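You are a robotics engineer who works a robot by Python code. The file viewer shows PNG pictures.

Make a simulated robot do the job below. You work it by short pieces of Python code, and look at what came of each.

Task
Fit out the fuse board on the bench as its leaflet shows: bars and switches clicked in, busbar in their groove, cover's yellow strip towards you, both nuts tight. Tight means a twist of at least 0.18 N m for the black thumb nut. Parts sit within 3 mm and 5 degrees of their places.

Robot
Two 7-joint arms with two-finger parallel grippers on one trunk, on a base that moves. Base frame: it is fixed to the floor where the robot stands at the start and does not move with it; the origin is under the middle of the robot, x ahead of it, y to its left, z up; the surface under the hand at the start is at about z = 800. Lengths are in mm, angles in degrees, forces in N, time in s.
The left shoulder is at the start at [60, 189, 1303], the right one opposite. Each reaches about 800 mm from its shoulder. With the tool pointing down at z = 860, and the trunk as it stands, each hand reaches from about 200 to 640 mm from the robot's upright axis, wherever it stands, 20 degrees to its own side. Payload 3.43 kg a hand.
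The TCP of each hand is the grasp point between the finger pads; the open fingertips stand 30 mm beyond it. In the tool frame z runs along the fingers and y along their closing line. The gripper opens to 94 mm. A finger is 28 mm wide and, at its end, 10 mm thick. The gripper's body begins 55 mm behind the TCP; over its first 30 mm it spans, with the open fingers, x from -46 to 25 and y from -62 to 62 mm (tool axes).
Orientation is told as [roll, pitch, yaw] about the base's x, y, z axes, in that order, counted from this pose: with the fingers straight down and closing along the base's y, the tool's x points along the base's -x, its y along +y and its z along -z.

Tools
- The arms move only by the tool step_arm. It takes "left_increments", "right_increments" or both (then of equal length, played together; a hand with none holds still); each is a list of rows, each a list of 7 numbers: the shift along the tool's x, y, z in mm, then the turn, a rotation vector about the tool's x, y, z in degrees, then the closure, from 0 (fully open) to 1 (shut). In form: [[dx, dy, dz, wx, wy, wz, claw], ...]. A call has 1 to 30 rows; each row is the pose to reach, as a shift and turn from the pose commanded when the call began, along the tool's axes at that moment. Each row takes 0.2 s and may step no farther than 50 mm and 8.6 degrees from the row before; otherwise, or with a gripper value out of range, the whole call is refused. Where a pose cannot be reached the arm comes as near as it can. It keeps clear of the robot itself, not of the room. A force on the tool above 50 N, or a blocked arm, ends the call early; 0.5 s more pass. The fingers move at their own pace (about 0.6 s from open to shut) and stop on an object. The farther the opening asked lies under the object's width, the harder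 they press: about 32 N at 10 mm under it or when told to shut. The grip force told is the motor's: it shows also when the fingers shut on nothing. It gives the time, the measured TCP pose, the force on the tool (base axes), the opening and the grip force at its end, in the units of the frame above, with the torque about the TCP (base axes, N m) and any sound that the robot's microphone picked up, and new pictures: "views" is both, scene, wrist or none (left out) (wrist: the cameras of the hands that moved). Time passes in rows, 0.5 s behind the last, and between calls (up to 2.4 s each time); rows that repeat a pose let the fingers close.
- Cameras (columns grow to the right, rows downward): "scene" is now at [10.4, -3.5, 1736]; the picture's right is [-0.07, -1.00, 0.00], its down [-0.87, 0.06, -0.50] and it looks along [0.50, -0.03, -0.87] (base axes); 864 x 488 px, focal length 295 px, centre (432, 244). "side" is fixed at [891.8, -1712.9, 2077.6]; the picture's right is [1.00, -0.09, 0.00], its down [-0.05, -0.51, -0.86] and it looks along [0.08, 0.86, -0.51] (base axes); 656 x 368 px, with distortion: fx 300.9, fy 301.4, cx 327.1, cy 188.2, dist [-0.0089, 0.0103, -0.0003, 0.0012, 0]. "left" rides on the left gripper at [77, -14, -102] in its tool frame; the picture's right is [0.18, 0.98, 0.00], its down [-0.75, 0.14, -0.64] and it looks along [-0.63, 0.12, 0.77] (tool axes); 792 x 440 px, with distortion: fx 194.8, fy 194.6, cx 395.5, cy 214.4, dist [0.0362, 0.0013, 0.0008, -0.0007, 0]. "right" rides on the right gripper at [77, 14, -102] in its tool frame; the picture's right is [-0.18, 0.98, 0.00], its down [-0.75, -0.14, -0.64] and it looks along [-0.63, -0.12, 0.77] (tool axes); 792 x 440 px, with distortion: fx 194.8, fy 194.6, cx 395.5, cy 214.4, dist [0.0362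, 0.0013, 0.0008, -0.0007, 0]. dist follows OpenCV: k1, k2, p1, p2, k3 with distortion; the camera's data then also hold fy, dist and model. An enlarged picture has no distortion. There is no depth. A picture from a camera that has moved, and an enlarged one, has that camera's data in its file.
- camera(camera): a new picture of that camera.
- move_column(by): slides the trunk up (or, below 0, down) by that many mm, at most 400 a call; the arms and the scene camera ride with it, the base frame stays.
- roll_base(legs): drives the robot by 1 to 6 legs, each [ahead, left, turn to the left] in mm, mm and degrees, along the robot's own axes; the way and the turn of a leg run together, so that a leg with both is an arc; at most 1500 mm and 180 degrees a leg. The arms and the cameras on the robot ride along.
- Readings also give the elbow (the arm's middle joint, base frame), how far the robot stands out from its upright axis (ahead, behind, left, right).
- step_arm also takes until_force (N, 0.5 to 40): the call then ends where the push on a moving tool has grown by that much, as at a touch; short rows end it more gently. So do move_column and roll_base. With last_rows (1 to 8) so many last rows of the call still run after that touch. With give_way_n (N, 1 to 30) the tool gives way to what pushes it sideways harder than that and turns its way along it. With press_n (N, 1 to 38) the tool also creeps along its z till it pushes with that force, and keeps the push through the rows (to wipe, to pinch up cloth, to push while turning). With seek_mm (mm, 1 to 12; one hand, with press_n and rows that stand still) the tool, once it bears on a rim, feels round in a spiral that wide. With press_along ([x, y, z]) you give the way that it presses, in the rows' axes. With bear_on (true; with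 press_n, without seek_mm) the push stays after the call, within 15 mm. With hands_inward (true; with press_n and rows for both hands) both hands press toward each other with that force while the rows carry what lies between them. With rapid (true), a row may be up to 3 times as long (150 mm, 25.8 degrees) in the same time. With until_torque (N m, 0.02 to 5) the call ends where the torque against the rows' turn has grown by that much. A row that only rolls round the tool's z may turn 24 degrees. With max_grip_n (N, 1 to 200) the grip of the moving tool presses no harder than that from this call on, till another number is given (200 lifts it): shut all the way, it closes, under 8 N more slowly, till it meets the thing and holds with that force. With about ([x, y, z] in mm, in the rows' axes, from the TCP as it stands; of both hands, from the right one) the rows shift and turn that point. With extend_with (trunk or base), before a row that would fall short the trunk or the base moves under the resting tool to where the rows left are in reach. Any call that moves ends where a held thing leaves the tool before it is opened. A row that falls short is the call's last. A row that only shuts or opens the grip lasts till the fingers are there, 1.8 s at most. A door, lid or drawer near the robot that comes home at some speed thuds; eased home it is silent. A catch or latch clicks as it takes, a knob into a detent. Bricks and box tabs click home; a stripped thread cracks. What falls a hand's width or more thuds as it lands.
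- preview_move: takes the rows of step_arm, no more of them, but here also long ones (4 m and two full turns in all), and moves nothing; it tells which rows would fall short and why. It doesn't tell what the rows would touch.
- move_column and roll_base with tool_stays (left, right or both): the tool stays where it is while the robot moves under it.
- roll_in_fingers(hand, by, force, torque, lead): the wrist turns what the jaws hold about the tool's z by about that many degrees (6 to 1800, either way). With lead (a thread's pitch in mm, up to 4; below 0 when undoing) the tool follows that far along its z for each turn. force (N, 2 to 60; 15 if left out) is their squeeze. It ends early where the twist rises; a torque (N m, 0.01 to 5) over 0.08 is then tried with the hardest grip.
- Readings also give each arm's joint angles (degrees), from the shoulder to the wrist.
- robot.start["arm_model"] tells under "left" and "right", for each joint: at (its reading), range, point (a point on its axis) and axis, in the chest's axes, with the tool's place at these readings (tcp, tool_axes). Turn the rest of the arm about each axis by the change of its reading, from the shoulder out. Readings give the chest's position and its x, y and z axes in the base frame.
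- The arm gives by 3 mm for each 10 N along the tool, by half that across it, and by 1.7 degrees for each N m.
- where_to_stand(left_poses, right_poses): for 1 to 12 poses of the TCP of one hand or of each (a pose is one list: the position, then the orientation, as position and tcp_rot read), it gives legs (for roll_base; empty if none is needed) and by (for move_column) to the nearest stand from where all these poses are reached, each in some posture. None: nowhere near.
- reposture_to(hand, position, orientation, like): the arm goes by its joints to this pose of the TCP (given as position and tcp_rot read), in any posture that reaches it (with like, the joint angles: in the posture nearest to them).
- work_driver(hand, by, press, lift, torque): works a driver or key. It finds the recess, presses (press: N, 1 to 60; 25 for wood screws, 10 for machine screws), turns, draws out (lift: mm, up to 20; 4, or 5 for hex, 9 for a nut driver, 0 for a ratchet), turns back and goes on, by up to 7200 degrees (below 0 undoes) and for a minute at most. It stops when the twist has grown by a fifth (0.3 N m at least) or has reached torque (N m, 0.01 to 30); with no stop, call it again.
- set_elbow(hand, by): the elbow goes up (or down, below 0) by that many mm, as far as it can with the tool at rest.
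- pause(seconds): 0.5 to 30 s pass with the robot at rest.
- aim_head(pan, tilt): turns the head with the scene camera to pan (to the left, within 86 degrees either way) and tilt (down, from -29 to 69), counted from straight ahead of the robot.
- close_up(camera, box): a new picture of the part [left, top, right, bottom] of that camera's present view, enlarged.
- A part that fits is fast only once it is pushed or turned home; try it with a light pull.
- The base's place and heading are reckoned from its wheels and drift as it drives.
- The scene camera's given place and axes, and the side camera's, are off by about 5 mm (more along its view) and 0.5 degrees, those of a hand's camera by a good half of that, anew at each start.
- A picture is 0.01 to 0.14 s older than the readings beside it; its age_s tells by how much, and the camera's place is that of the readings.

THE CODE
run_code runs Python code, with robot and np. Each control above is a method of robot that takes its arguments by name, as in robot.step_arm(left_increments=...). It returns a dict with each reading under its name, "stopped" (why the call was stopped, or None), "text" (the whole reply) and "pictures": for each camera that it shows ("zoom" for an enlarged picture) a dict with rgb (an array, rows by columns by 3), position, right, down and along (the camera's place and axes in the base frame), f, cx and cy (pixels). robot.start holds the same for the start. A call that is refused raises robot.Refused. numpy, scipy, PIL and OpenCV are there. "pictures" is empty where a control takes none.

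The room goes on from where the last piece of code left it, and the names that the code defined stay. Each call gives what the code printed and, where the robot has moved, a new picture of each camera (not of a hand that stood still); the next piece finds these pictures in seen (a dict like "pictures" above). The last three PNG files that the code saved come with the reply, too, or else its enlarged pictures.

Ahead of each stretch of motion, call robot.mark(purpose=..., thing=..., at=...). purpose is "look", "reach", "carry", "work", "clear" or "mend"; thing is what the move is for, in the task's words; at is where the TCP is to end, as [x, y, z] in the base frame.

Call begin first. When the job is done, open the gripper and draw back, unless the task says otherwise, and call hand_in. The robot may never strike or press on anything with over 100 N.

Request:
begin()

```text
The code runs in /workdir/runs/start0.
time_s: 0.0
left_position: [332.0, 461.0, 1112.7]
left_tcp_rot: [0.0, 0.2, 0.0]
left_force: [0.4, 0.4, -0.2]
left_torque: [0.03, 0.02, -0.02]
left_opening: 94.1
left_gripper_force: 0.1
left_joint angles: [45.0, 26.1, 20.6, 101.1, 0.0, 32.2, -45.0]
left_elbow: [208.1, 336.0, 1528.8]
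right_position: [407.6, -277.4, 1137.6]
right_tcp_rot: [0.1, 0.1, 0.0]
right_force: [0.1, 1.1, -0.1]
right_torque: [0.0, 0.05, 0.02]
right_opening: 94.0
right_gripper_force: 0.1
right_joint angles: [14.3, 18.8, 21.6, 106.6, 0.0, 33.0, -14.3]
right_elbow: [240.2, -237.2, 1550.9]
trunk travel left (down, up): [-875.0, 115.0]
robot x, y, heading: [3.9, -0.1, -0.1]
stands out: [457.0, 230.0, 522.0, 339.0]
chest position: [1.5, 0.4, 1302.9]
chest axes: [[1.0, 0.0, -0.0014], [0.0, 1.0, -0.0006], [0.0014, 0.0006, 1.0]]
head pan, tilt: [-3.7, 60.2]
at 0 s; pictures: scene, right, left, side
```

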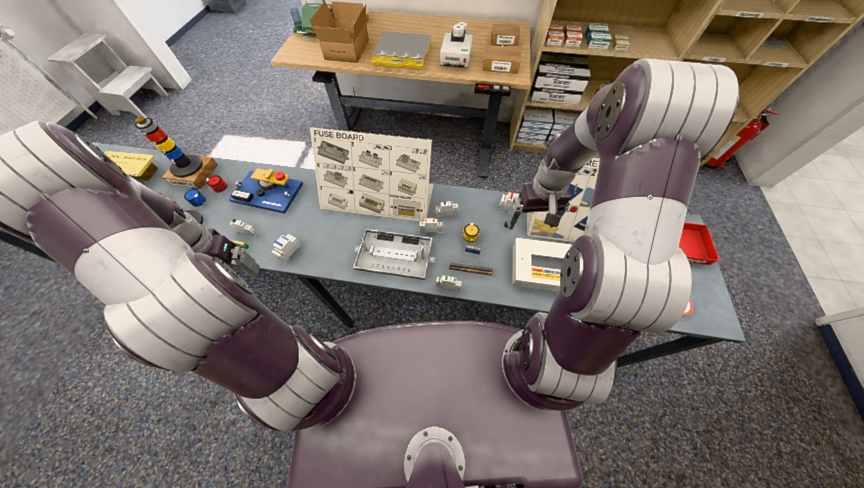

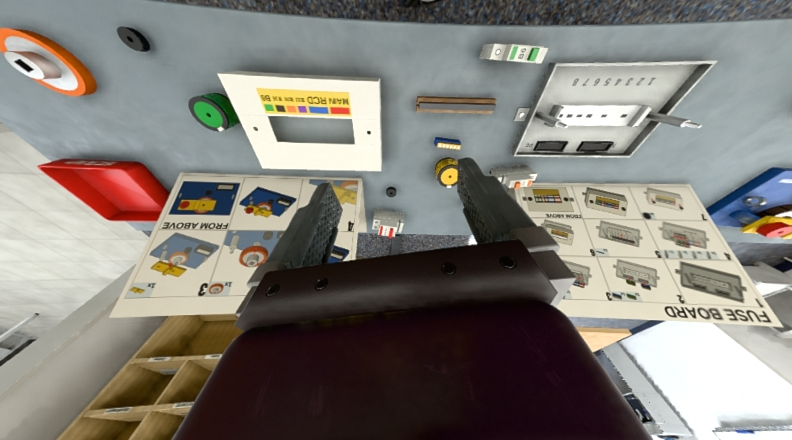

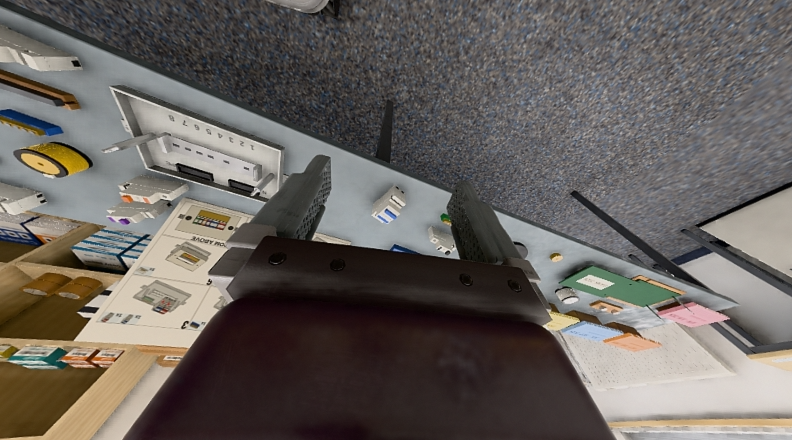

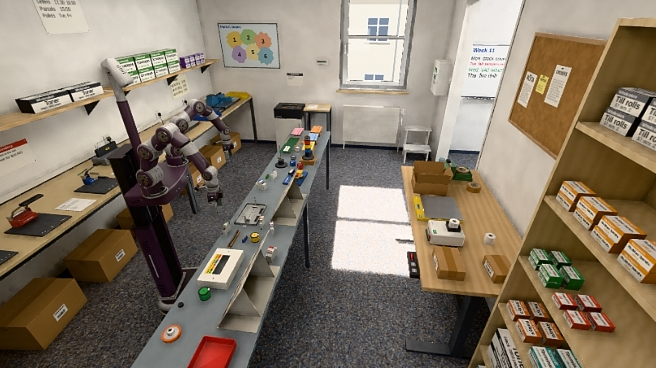

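```python
from PIL import Image
import cv2
print(robot.start.keys())
def save(p,name):
    Image.fromarray(p['rgb'] if isinstance(p,dict) else p).save(name)
def zoom(cam,box,name=None):
    r=robot.close_up(camera=cam,box=box)
    p=r['pictures']['zoom']
    if name: save(p,name)
    return p
z1=zoom('scene',[300,120,444,225],'a.png')
z2=zoom('scene',[340,190,540,300],'b.png')
z3=zoom('right',[500,170,790,335],'c.png')
print({k:v for k,v in z1.items() if k!='rgb'}, z1['rgb'].shape)
print(robot.start['arm_model'])
```

```text
dict_keys(['stopped', 'text', 'time_s', 'left_position', 'left_tcp_rot', 'left_force', 'left_torque', 'left_opening', 'left_gripper_force', 'left_joint angles', 'left_elbow', 'right_position', 'right_tcp_rot', 'right_force', 'right_torque', 'right_opening', 'right_gripper_force', 'right_joint angles', 'right_elbow', 'trunk travel left (down, up)', 'robot x, y, heading', 'stands out', 'chest position', 'chest axes', 'head pan, tilt', 'pictures', 'arm_model'])
{'position': array([  10.4,   -3.5, 1736. ]), 'right': array([-6.530e-02, -9.979e-01,  6.000e-04]), 'down': array([-0.8663,  0.0563, -0.4964]), 'along': array([ 0.4953, -0.033 , -0.8681]), 'f': 1370.5, 'cx': 710.9, 'cy': 576.3, 'age_s': 0.036} (488, 864, 3)
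{'left': {'at': [45.02, 26.14, 20.57, 101.1, 0.02, 32.17, -45.04], 'range': [[-129.0, 129.0], [-18.0, 155.0], [-26.0, 95.0], [2.0, 147.0], [-164.0, 164.0], [-115.0, 55.0], [-172.0, 172.0]], 'point': [[58.4, 188.2, -99.4], [58.2, 188.1, 0.6], [107.5, 237.5, 143.2], [205.9, 336.0, 227.0], [259.3, 389.4, 172.3], [328.8, 458.8, 16.8], [328.9, 458.9, -53.2]], 'axis': [[-0.0014, -0.0006, 1.0], [-0.7074, 0.7069, -0.0006], [-0.7074, 0.7069, -0.0006], [-0.7074, 0.7069, -0.0006], [-0.3777, -0.3773, 0.8455], [-0.7075, 0.7067, -0.0007], [-0.0018, -0.0008, 1.0]], 'slides': [False, False, False, False, False, False, False], 'tcp': [329.1, 459.0, -188.2], 'tool_axes': [[-1.0, 0.0, -0.0018], [0.0, 1.0, 0.0008], [0.0018, 0.0008, -1.0]]}, 'right': {'at': [14.34, 18.81, 21.62, 106.59, 0.01, 32.96, -14.35], 'range': [[-129.0, 129.0], [-18.0, 155.0], [-26.0, 95.0], [2.0, 147.0], [-164.0, 164.0], [-115.0, 55.0], [-172.0, 172.0]], 'point': [[58.4, -189.5, -99.6], [58.2, -189.6, 0.4], [107.6, -202.3, 150.7], [232.8, -234.4, 249.2], [306.7, -253.3, 195.6], [403.9, -278.0, 41.4], [404.0, -277.9, -28.6]], 'axis': [[0.0014, 0.0006, -1.0], [0.2477, 0.9688, 0.0009], [0.2477, 0.9688, 0.0009], [0.2477, 0.9688, 0.0009], [0.5285, -0.1344, -0.8382], [0.2478, 0.9688, 0.0009], [0.0017, 0.0005, -1.0]], 'slides': [False, False, False, False, False, False, False], 'tcp': [404.3, -277.9, -163.6], 'tool_axes': [[-1.0, 0.0, -0.0017], [0.0, 1.0, 0.0005], [0.0017, 0.0005, -1.0]]}}
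at 0 s; pictures: a.png, b.png, c.png
```

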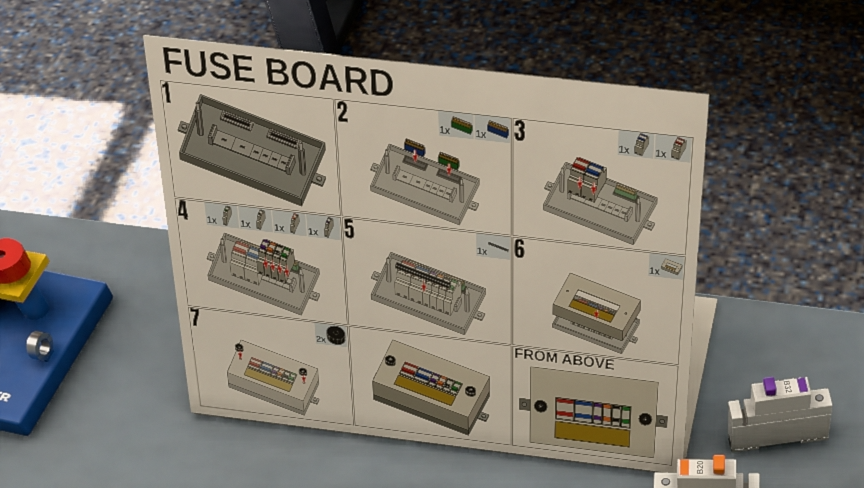

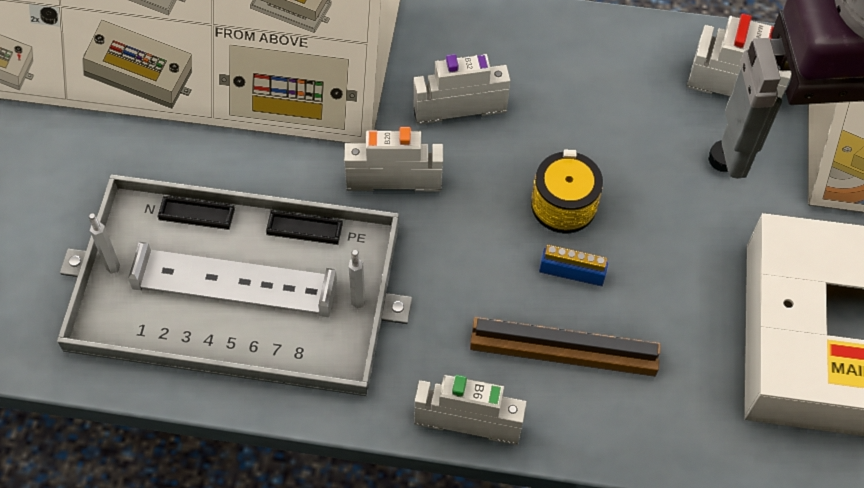

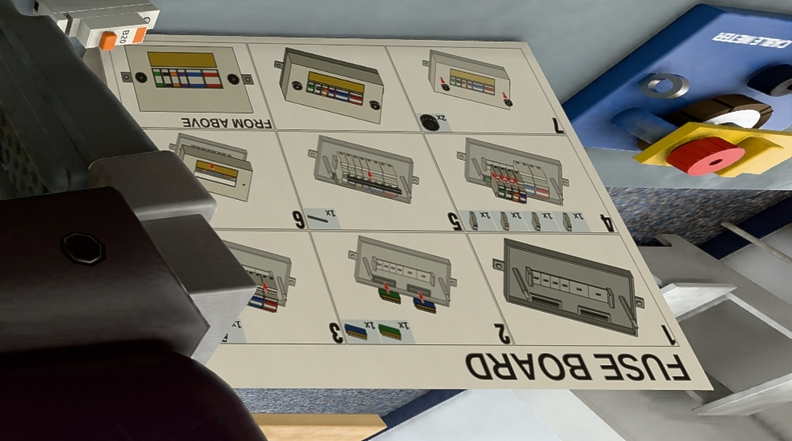

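```python
z=zoom('scene',[308,130,436,202]); 
def up(p,box,k,name):
    im=Image.fromarray(p['rgb']).crop(box); im=im.resize((im.width*k,im.height*k),Image.LANCZOS); im.save(name)
z1=zoom('scene',[310,135,374,171],'a.png')
z2=zoom('scene',[365,140,437,180],'b.png')
z3=zoom('scene',[315,162,395,197],'c.png')
```

```text
at 0 s; pictures: a.png, b.png, c.png
```

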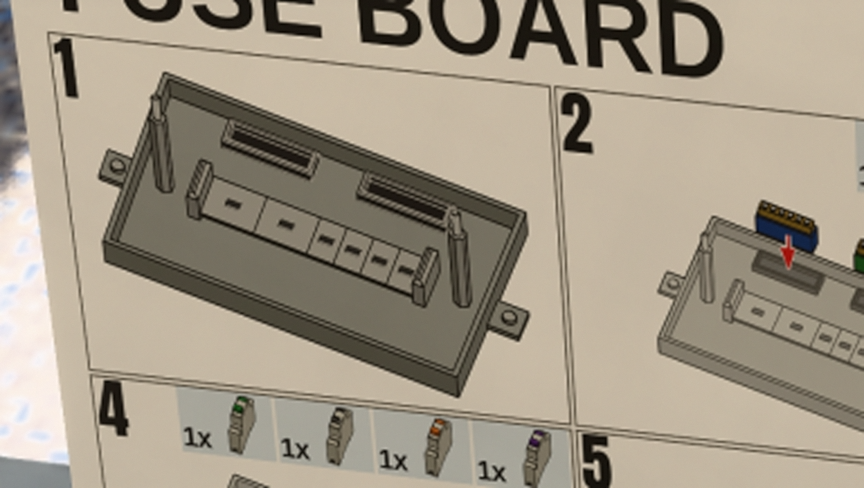

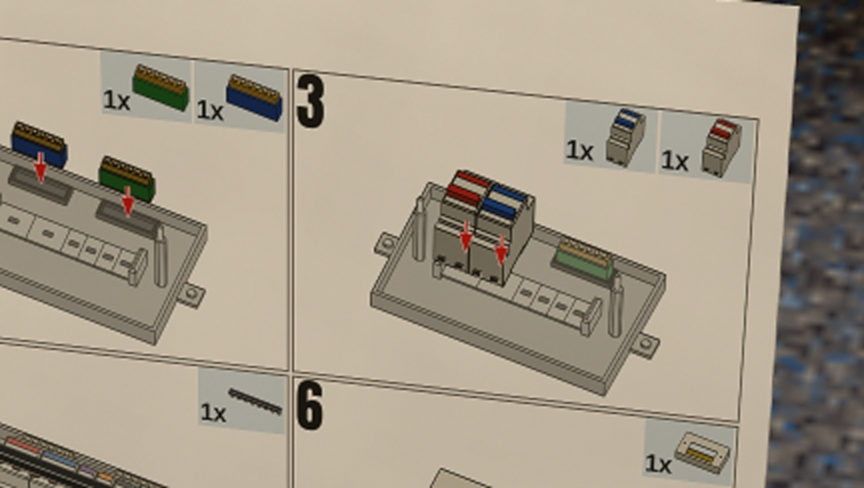

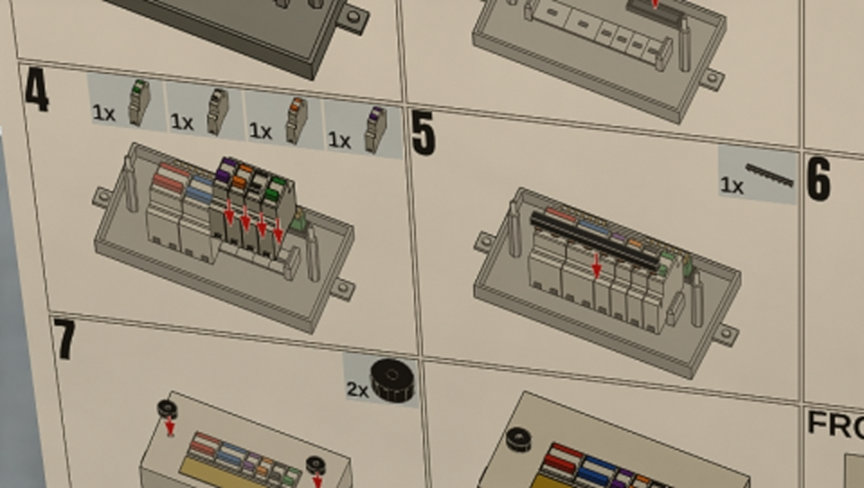

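```python
z1=zoom('scene',[315,183,395,218],'a.png')
z2=zoom('scene',[375,165,437,222],'b.png')
z3=zoom('scene',[170,160,320,280],'c.png')
```

```text
at 0 s; pictures: a.png, b.png, c.png
```

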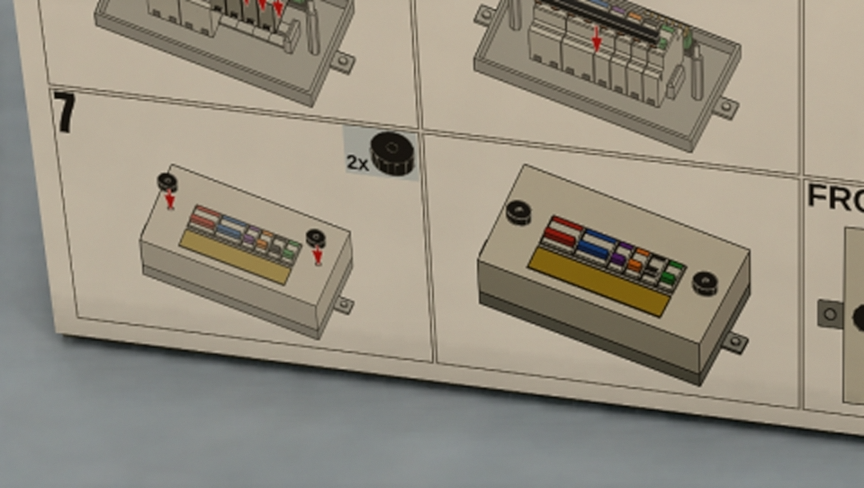

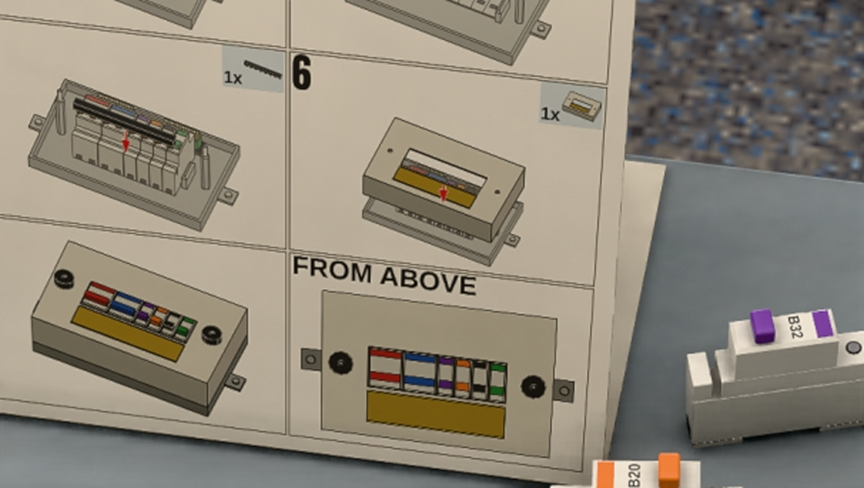

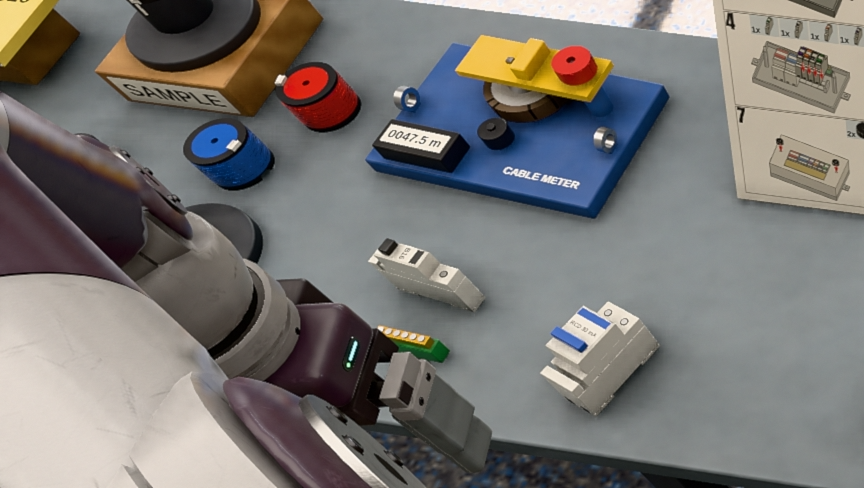

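```python
z1=zoom('scene',[480,170,720,330],'a.png')
z2=zoom('right',[190,50,470,250],'b.png')
z3=zoom('right',[0,0,260,145],'c.png')
```

```text
at 0 s; pictures: a.png, b.png, c.png
```

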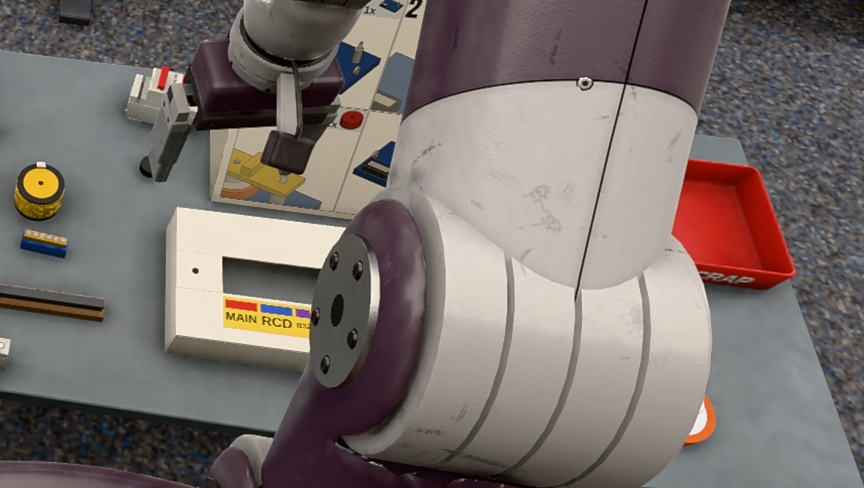

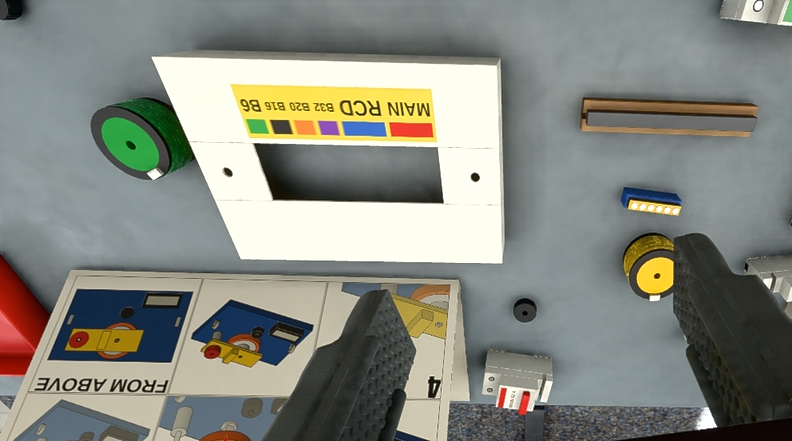

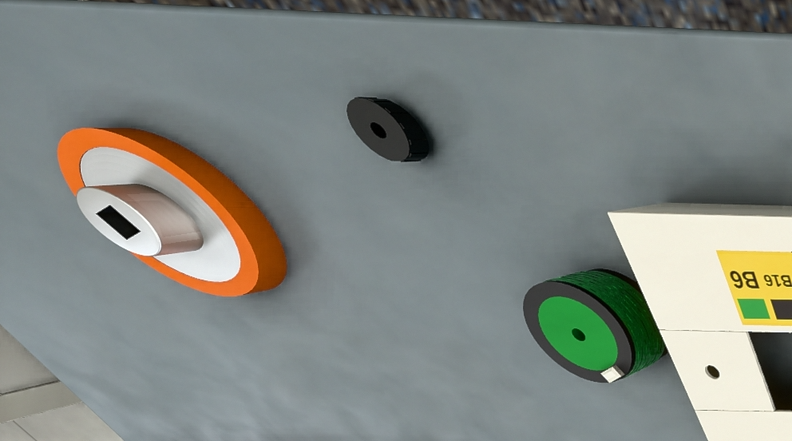

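```python
z1=zoom('left',[340,160,560,285],'a.png')
z2=zoom('side',[150,190,330,340],'b.png')
z3=zoom('side',[230,125,340,215],'c.png')
```

```text
at 0 s; pictures: a.png, b.png, c.png
```

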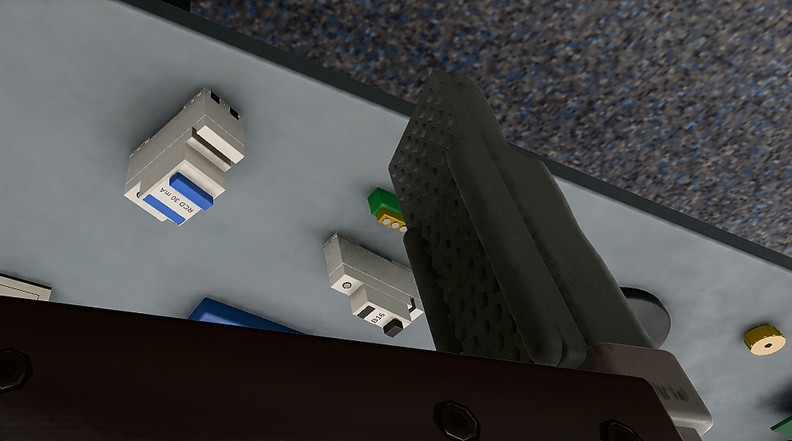

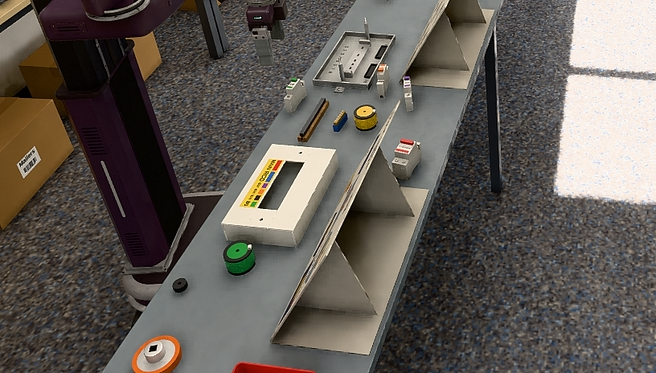

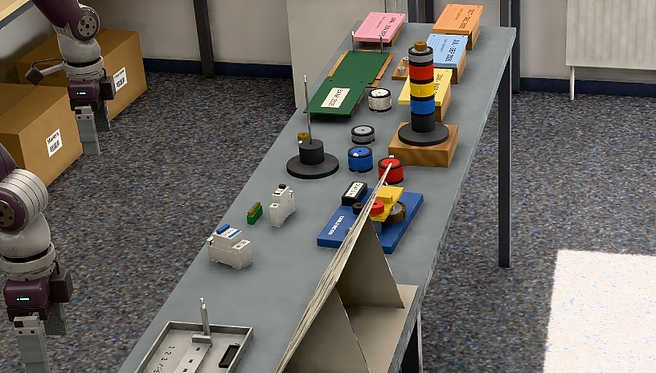

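```python
from scipy.spatial.transform import Rotation as Rot
np.set_printoptions(precision=2,suppress=True,linewidth=150)
def ray(p,u,v):
    f=p['f']; fy=p.get('fy',f)
    if p.get('dist') is not None:
        K=np.array([[f,0,p['cx']],[0,fy,p['cy']],[0,0,1.]])
        x,y=cv2.undistortPoints(np.array([[[u,v]]],float),K,np.array(p['dist'],float))[0,0]
    else:
        x=(u-p['cx'])/f; y=(v-p['cy'])/fy
    d=np.array(p['right'])*x+np.array(p['down'])*y+np.array(p['along'])
    return np.array(p['position'],float), d/np.linalg.norm(d)
def bp(p,u,v,z):
    o,d=ray(p,u,v); return o+d*(z-o[2])/d[2]
def proj(p,P):
    P=np.atleast_2d(np.array(P,float))-np.array(p['position'])
    X=P@np.array(p['right']);Y=P@np.array(p['down']);Z=P@np.array(p['along'])
    x=X/Z;y=Y/Z
    if p.get('dist') is not None:
        k1,k2,p1,p2,k3=p['dist']; r2=x*x+y*y; k=1+k1*r2+k2*r2**2+k3*r2**3
        x,y=x*k+2*p1*x*y+p2*(r2+2*x*x), y*k+p1*(r2+2*y*y)+2*p2*x*y
    return np.stack([x*p['f']+p['cx'],y*p.get('fy',p['f'])+p['cy']],-1)
def tri(*obs):
    A=np.zeros((3,3));b=np.zeros(3);R=[]
    for p,u,v in obs:
        o,d=ray(p,u,v);M=np.eye(3)-np.outer(d,d);A+=M;b+=M@o;R.append((o,M))
    X=np.linalg.solve(A,b)
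    return X,[round(float(np.linalg.norm(M@(X-o))),1) for o,M in R]
S0=robot.start['pictures']
print({k:v for k,v in S0['right'].items() if k!='rgb'})
sb=zoom('scene',[345,220,445,286],'a.png')
rb=zoom('right',[505,45,725,170],'b.png')
lb=zoom('left',[85,70,305,210],'c.png')
```

```text
{'position': array([ 329.5, -263.7, 1239.5]), 'right': array([0.18, 0.98, 0.  ]), 'down': array([ 0.75, -0.14,  0.64]), 'along': array([ 0.63, -0.12, -0.77]), 'f': 194.8, 'cx': 395.5, 'cy': 214.4, 'fy': 194.6, 'dist': array([ 0.04,  0.  ,  0.  , -0.  ,  0.  ]), 'model': 'radial', 'age_s': 0.036}
at 0 s; pictures: a.png, b.png, c.png
```

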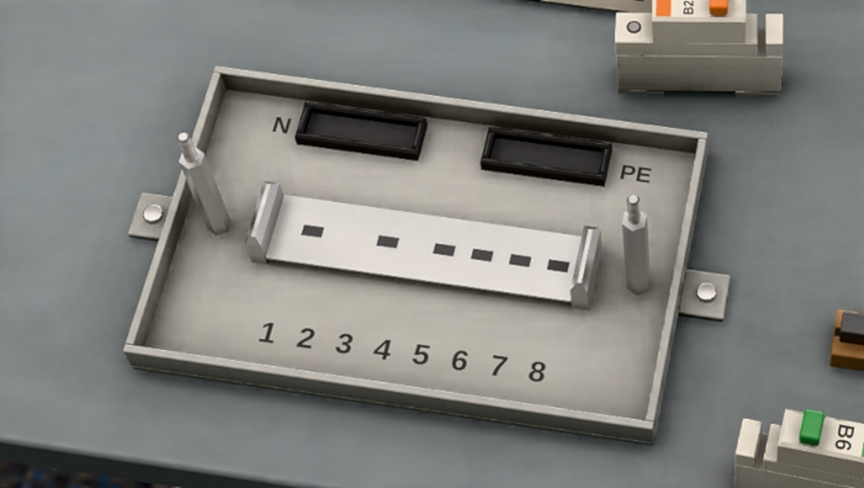

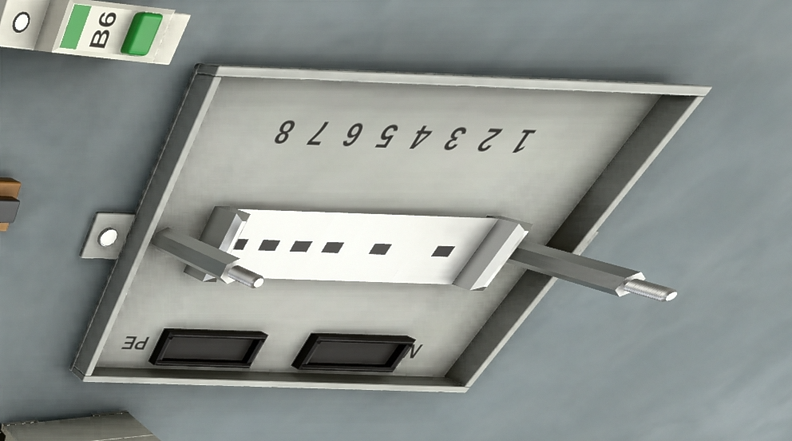

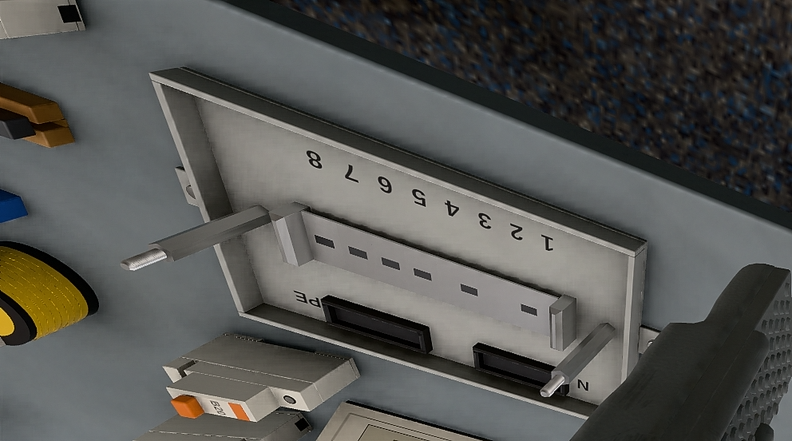

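```python
F={
's1':[(sb,312,231),(rb,442.5,251.5),(lb,528.5,309.5)],
's2':[(sb,387.5,241.5),(rb,379.5,249),(lb,469,290)],
's3':[(sb,444,249.5),(rb,332,247.5),(lb,422.5,274)],
's4':[(sb,482,255),(rb,300.5,246.5),(lb,390.5,264)],
's5':[(sb,520,260.5),(rb,269,245.5),(lb,357.5,252.5)],
's6':[(sb,558,266),(lb,324.5,241.5)],
'studL':[(sb,184,137),(rb,671,295.5),(lb,546,391)],
'studR':[(sb,633,199),(rb,257,283.5),(lb,127,265)],
'BL':[(sb,217,67),(rb,467,392)],
'BR':[(sb,707,133),(rb,83,381),(lb,239,315)],
'FR':[(sb,655,430),(rb,197,64),(lb,149,73)],
'FL':[(sb,124,348),(rb,711,87)],
'scrR':[(sb,707,291),(rb,108,237.5)],
}
for k,o in F.items(): print(k,*tri(*o), tri(*o[1:]) if len(o)>2 else '')
```

```text
s1 [519.92 154.87 807.09] [3.3, 1.7, 2.0] (array([518.55, 156.36, 806.64]), [0.4, 0.4])
s2 [511.74 118.48 807.12] [3.3, 1.7, 2.1] (array([510.38, 120.06, 806.62]), [0.4, 0.4])
s3 [505.49  91.25 807.09] [3.4, 1.5, 2.5] (array([504.11,  92.78, 806.52]), [0.8, 0.8])
s4 [501.43  73.07 807.32] [3.2, 1.5, 2.4] (array([500.15,  74.62, 806.78]), [0.8, 0.8])
s5 [497.11  54.89 807.49] [3.3, 1.4, 2.7] (array([495.81,  56.43, 806.91]), [1.1, 1.1])
s6 [494.89  34.98 804.08] [2.6, 2.6] 
studL [530.3  202.17 882.4 ] [4.2, 2.3, 2.7] (array([528.49, 204.41, 882.02]), [0.6, 0.6])
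studR [484.56  -1.11 883.27] [3.4, 1.5, 3.5] (array([483.19,   0.45, 882.52]), [1.9, 1.9])
BL [608.35 199.71 822.76] [1.7, 1.7] 
BR [557.37 -38.93 816.13] [3.1, 1.6, 3.2] (array([556.13, -37.49, 815.6 ]), [1.8, 1.8])
FR [402.54  -8.03 809.71] [4.4, 3.2, 1.4] (array([400.74,  -8.92, 808.27]), [0.8, 0.8])
FL [456.42 235.43 820.62] [2.8, 2.8] 
scrR [475.81 -35.57 809.56] [1.0, 1.0]
at 0 s; pictures: none, as the robot has not moved
```

```python
def ortho(ps,x0,x1,y0,y1,z,s=1.0,grid=50,name=None):
    # image: up = +x, left = +y
    if isinstance(ps,dict): ps=[ps]
    xs=np.arange(x1,x0,-1/s); ys=np.arange(y1,y0,-1/s)
    Y,X=np.meshgrid(ys,xs); P=np.stack([X.ravel(),Y.ravel(),np.full(X.size,z)],1)
    out=np.zeros(X.shape+(3,),np.uint8)
    for p in ps:
        uv=proj(p,P).reshape(X.shape+(2,)).astype(np.float32)
        im=cv2.remap(p['rgb'],uv[...,0],uv[...,1],cv2.INTER_CUBIC)
        h,w=p['rgb'].shape[:2]
        m=(uv[...,0]>1)&(uv[...,0]<w-2)&(uv[...,1]>1)&(uv[...,1]<h-2)&(((P-p['position'])@p['along']).reshape(X.shape)>0)
        out[m]=im[m]
    if grid:
        o2=out.copy()
        for x in np.arange(np.ceil(x0/grid)*grid,x1,grid):
            r=int(round((x1-x)*s)); cv2.line(o2,(0,r),(out.shape[1],r),(0,255,255),1)
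        for y in np.arange(np.ceil(y0/grid)*grid,y1,grid):
            c=int(round((y1-y)*s)); cv2.line(o2,(c,0),(c,out.shape[0]),(0,255,255),1)
        out=cv2.addWeighted(out,0.75,o2,0.25,0)
        for x in np.arange(np.ceil(x0/grid)*grid,x1,grid):
            r=int(round((x1-x)*s)); cv2.putText(out,str(int(x)),(2,r-2),0,0.4,(255,255,0),1)
        for y in np.arange(np.ceil(y0/grid)*grid,y1,grid):
            c=int(round((y1-y)*s)); cv2.putText(out,str(int(y)),(c+2,12),0,0.4,(255,255,0),1)
    if name: save(out,name)
    return out
tiles=[]
for u in range(130,760,130):
    for v in range(150,330,75):
        tiles.append(zoom('scene',[u,v,u+144,v+81]))
ortho(tiles,250,900,-50,850,800,1.5,name='a.png')
ortho(tiles,150,800,-700,200,800,1.5,name='b.png')
rt=[]
for u in range(0,660,110):
    for v in range(0,230,60):
        rt.append(zoom('right',[u,v,u+132,v+73]))
_=ortho([S0['right']]+rt,150,800,-900,0,800,1.5,name='c.png')
```

```text
at 0 s; pictures: a.png, b.png, c.png
```

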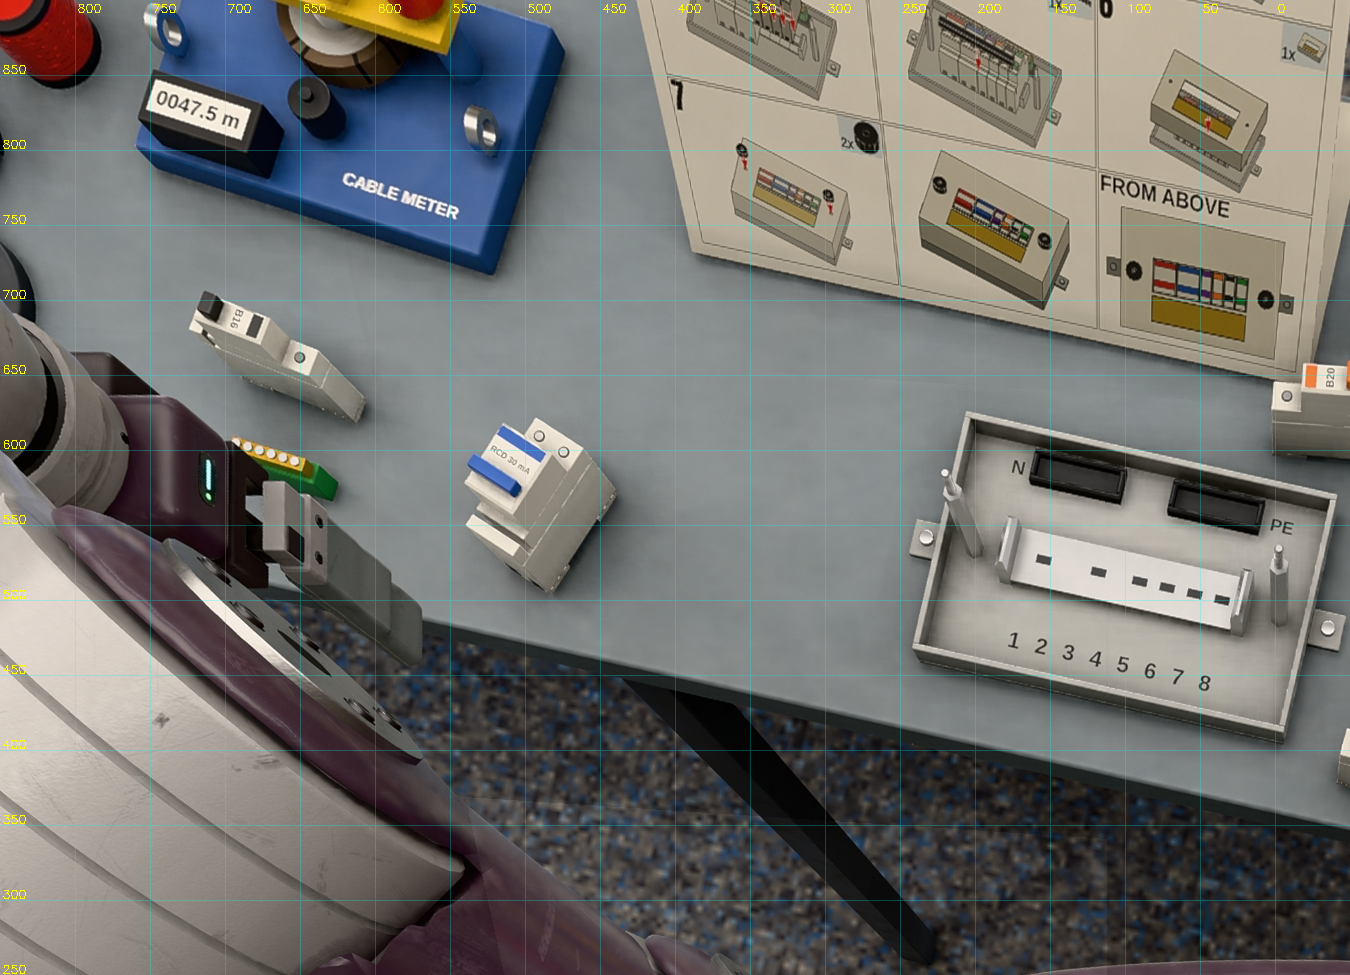

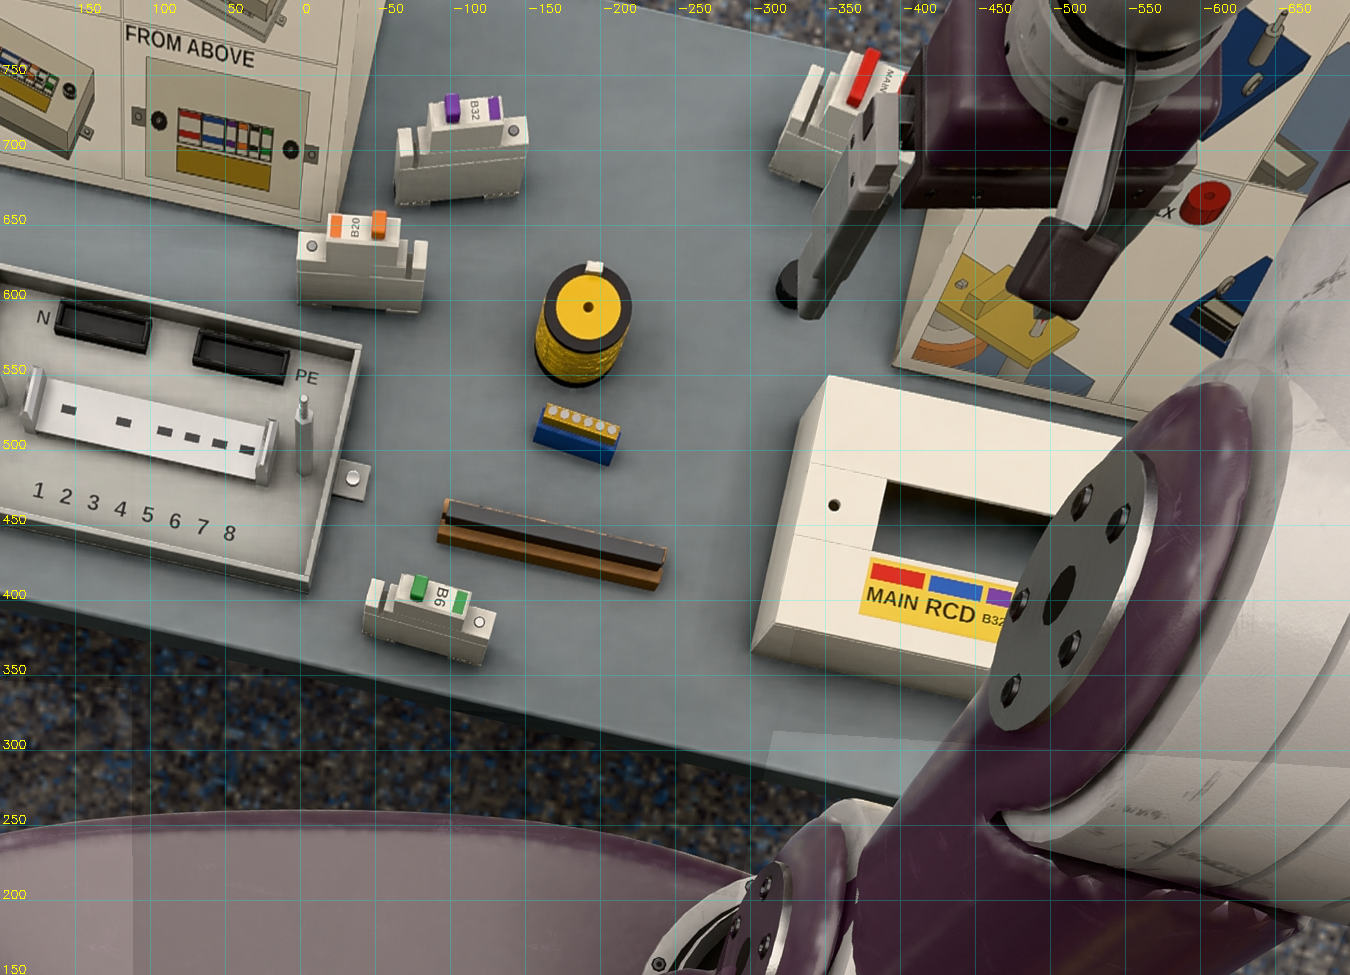

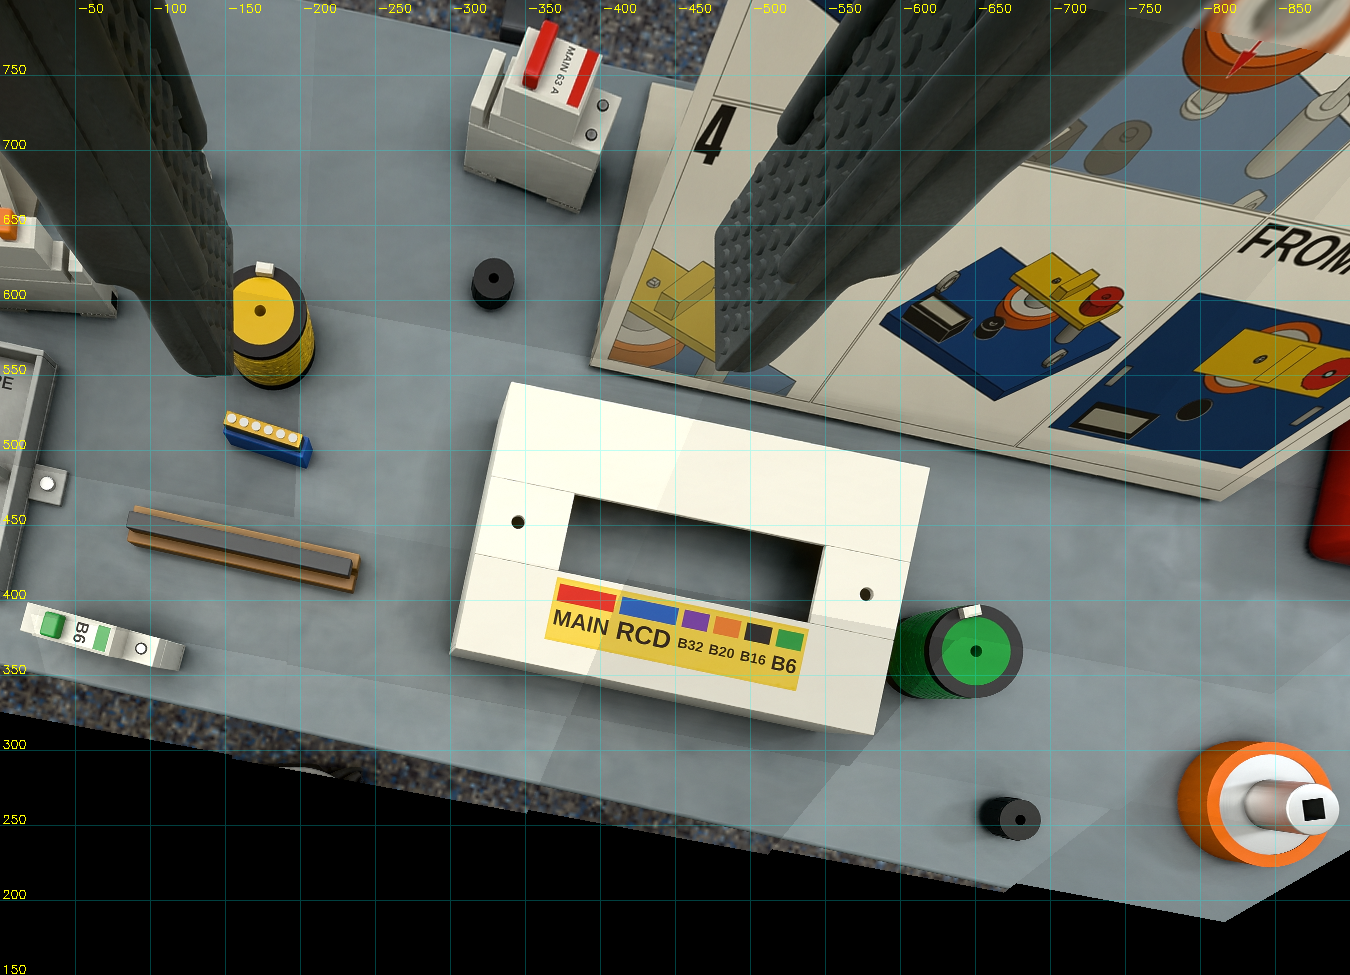

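```python
sd=zoom('side',[90,90,310,320],'a.png')
g1=zoom('side',[195,160,250,215],'b.png')
g2=zoom('scene',[490,160,600,240],'c.png')
print(proj(sd,[[4,0,800],[104,0,800],[204,0,800],[4,0,0],[234,0,0],[4,0,1303],[4,0,1100],[150,0,1100],[4,0,200]]))
```

```text
[[287.7  223.43]
 [312.22 222.1 ]
 [336.55 220.78]
 [328.65 349.26]
 [375.23 345.82]
 [252.43 115.03]
 [267.81 162.3 ]
 [306.53 160.57]
 [319.74 321.89]]
at 0 s; pictures: a.png, b.png, c.png
```

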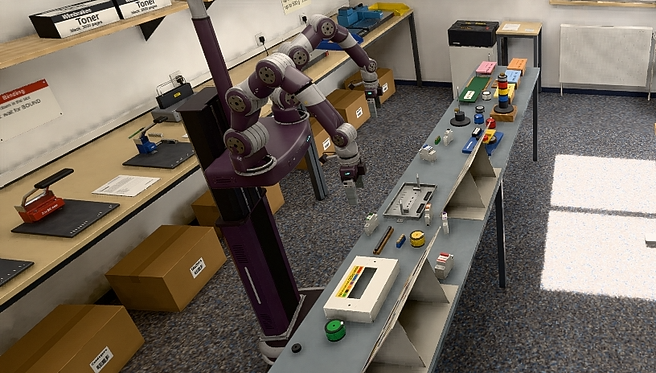

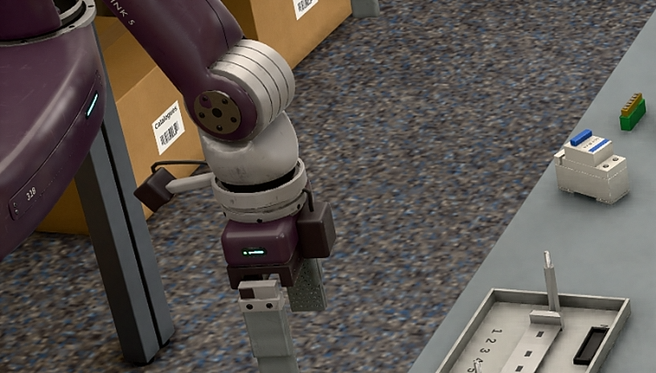

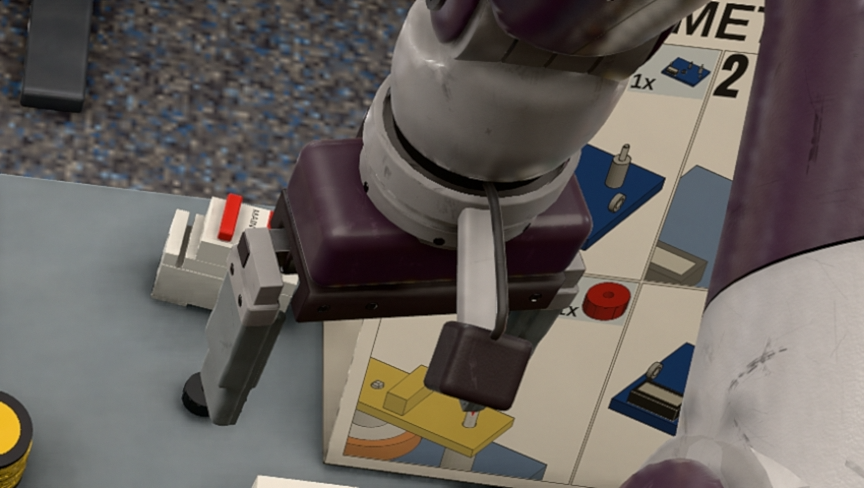

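```python
def mosaic(ps,name,cols=2,w=None):
    ims=[(p['rgb'] if isinstance(p,dict) else p) for p in ps]
    H=max(i.shape[0] for i in ims);W=max(i.shape[1] for i in ims)
    rows=(len(ims)+cols-1)//cols
    out=np.zeros((rows*H,cols*W,3),np.uint8)
    for k,i in enumerate(ims): out[(k//cols)*H:(k//cols)*H+i.shape[0],(k%cols)*W:(k%cols)*W+i.shape[1]]=i
    save(out,name)
def zat(cam,P,k=6,name=None,pic=None):
    p=pic or robot.camera(camera=cam)['pictures'][cam]
    h,w=p['rgb'].shape[:2]; u,v=proj(p,P)[0]; a=w/k/2;b=h/k/2
    u=min(max(u,a),w-a);v=min(max(v,b),h-b)
    return zoom(cam,[int(round(u-a)),int(round(v-b)),int(round(u+a)),int(round(v+b))],name)
fr=zoom('right',[230,140,590,340],'a.png')
fs=zat('side',[407,-277,1150],12,'b.png')
a=zat('scene',[640,-70,830],10,'c.png')
```

```text
at 0 s; pictures: a.png, b.png, c.png
```

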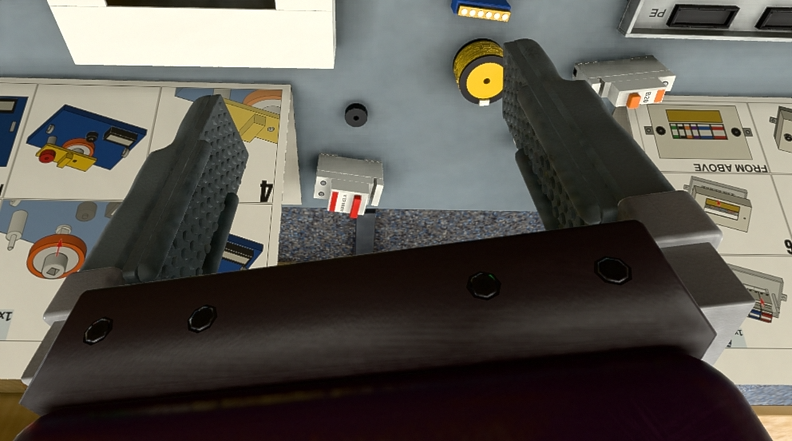

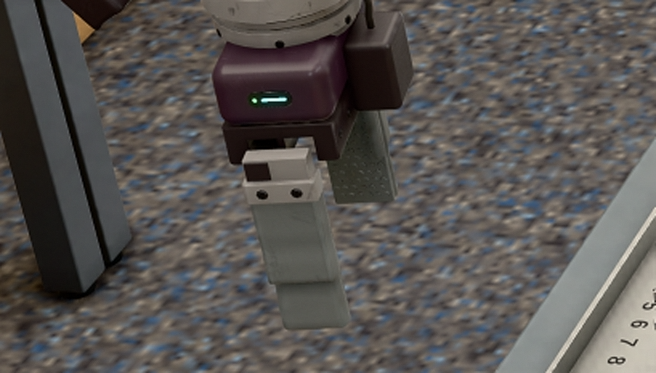

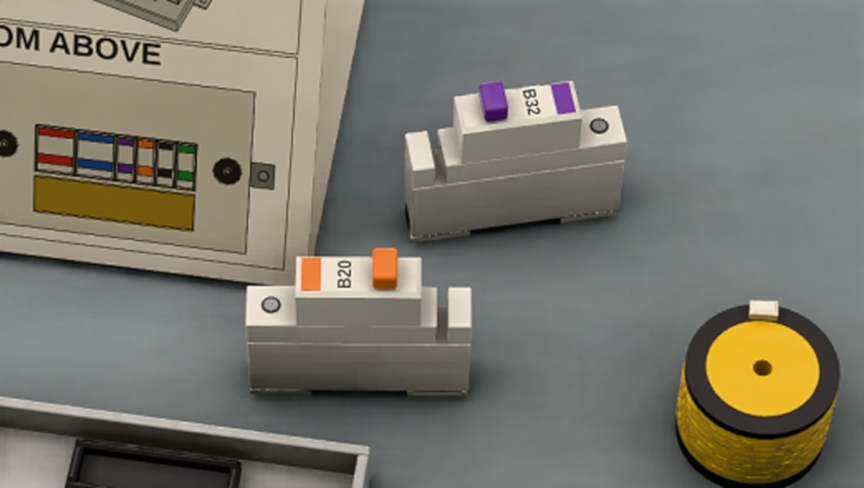

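```python
bb={c:zat(c,[470,-170,810],k) for c,k in [('scene',10),('right',7),('left',9),('side',14)]}
mosaic([bb[c] for c in ['scene','right','left','side']],'a.png')
mm={'main_r':zat('right',[690,-355,835],10),'main_side':zat('side',[690,-355,835],14),'b20_l':zat('left',[610,-50,835],8),'b20_r':zat('right',[602,-40,835],10)}
mosaic(list(mm.values()),'b.png')
```

```text
at 0 s; pictures: a.png, b.png
```

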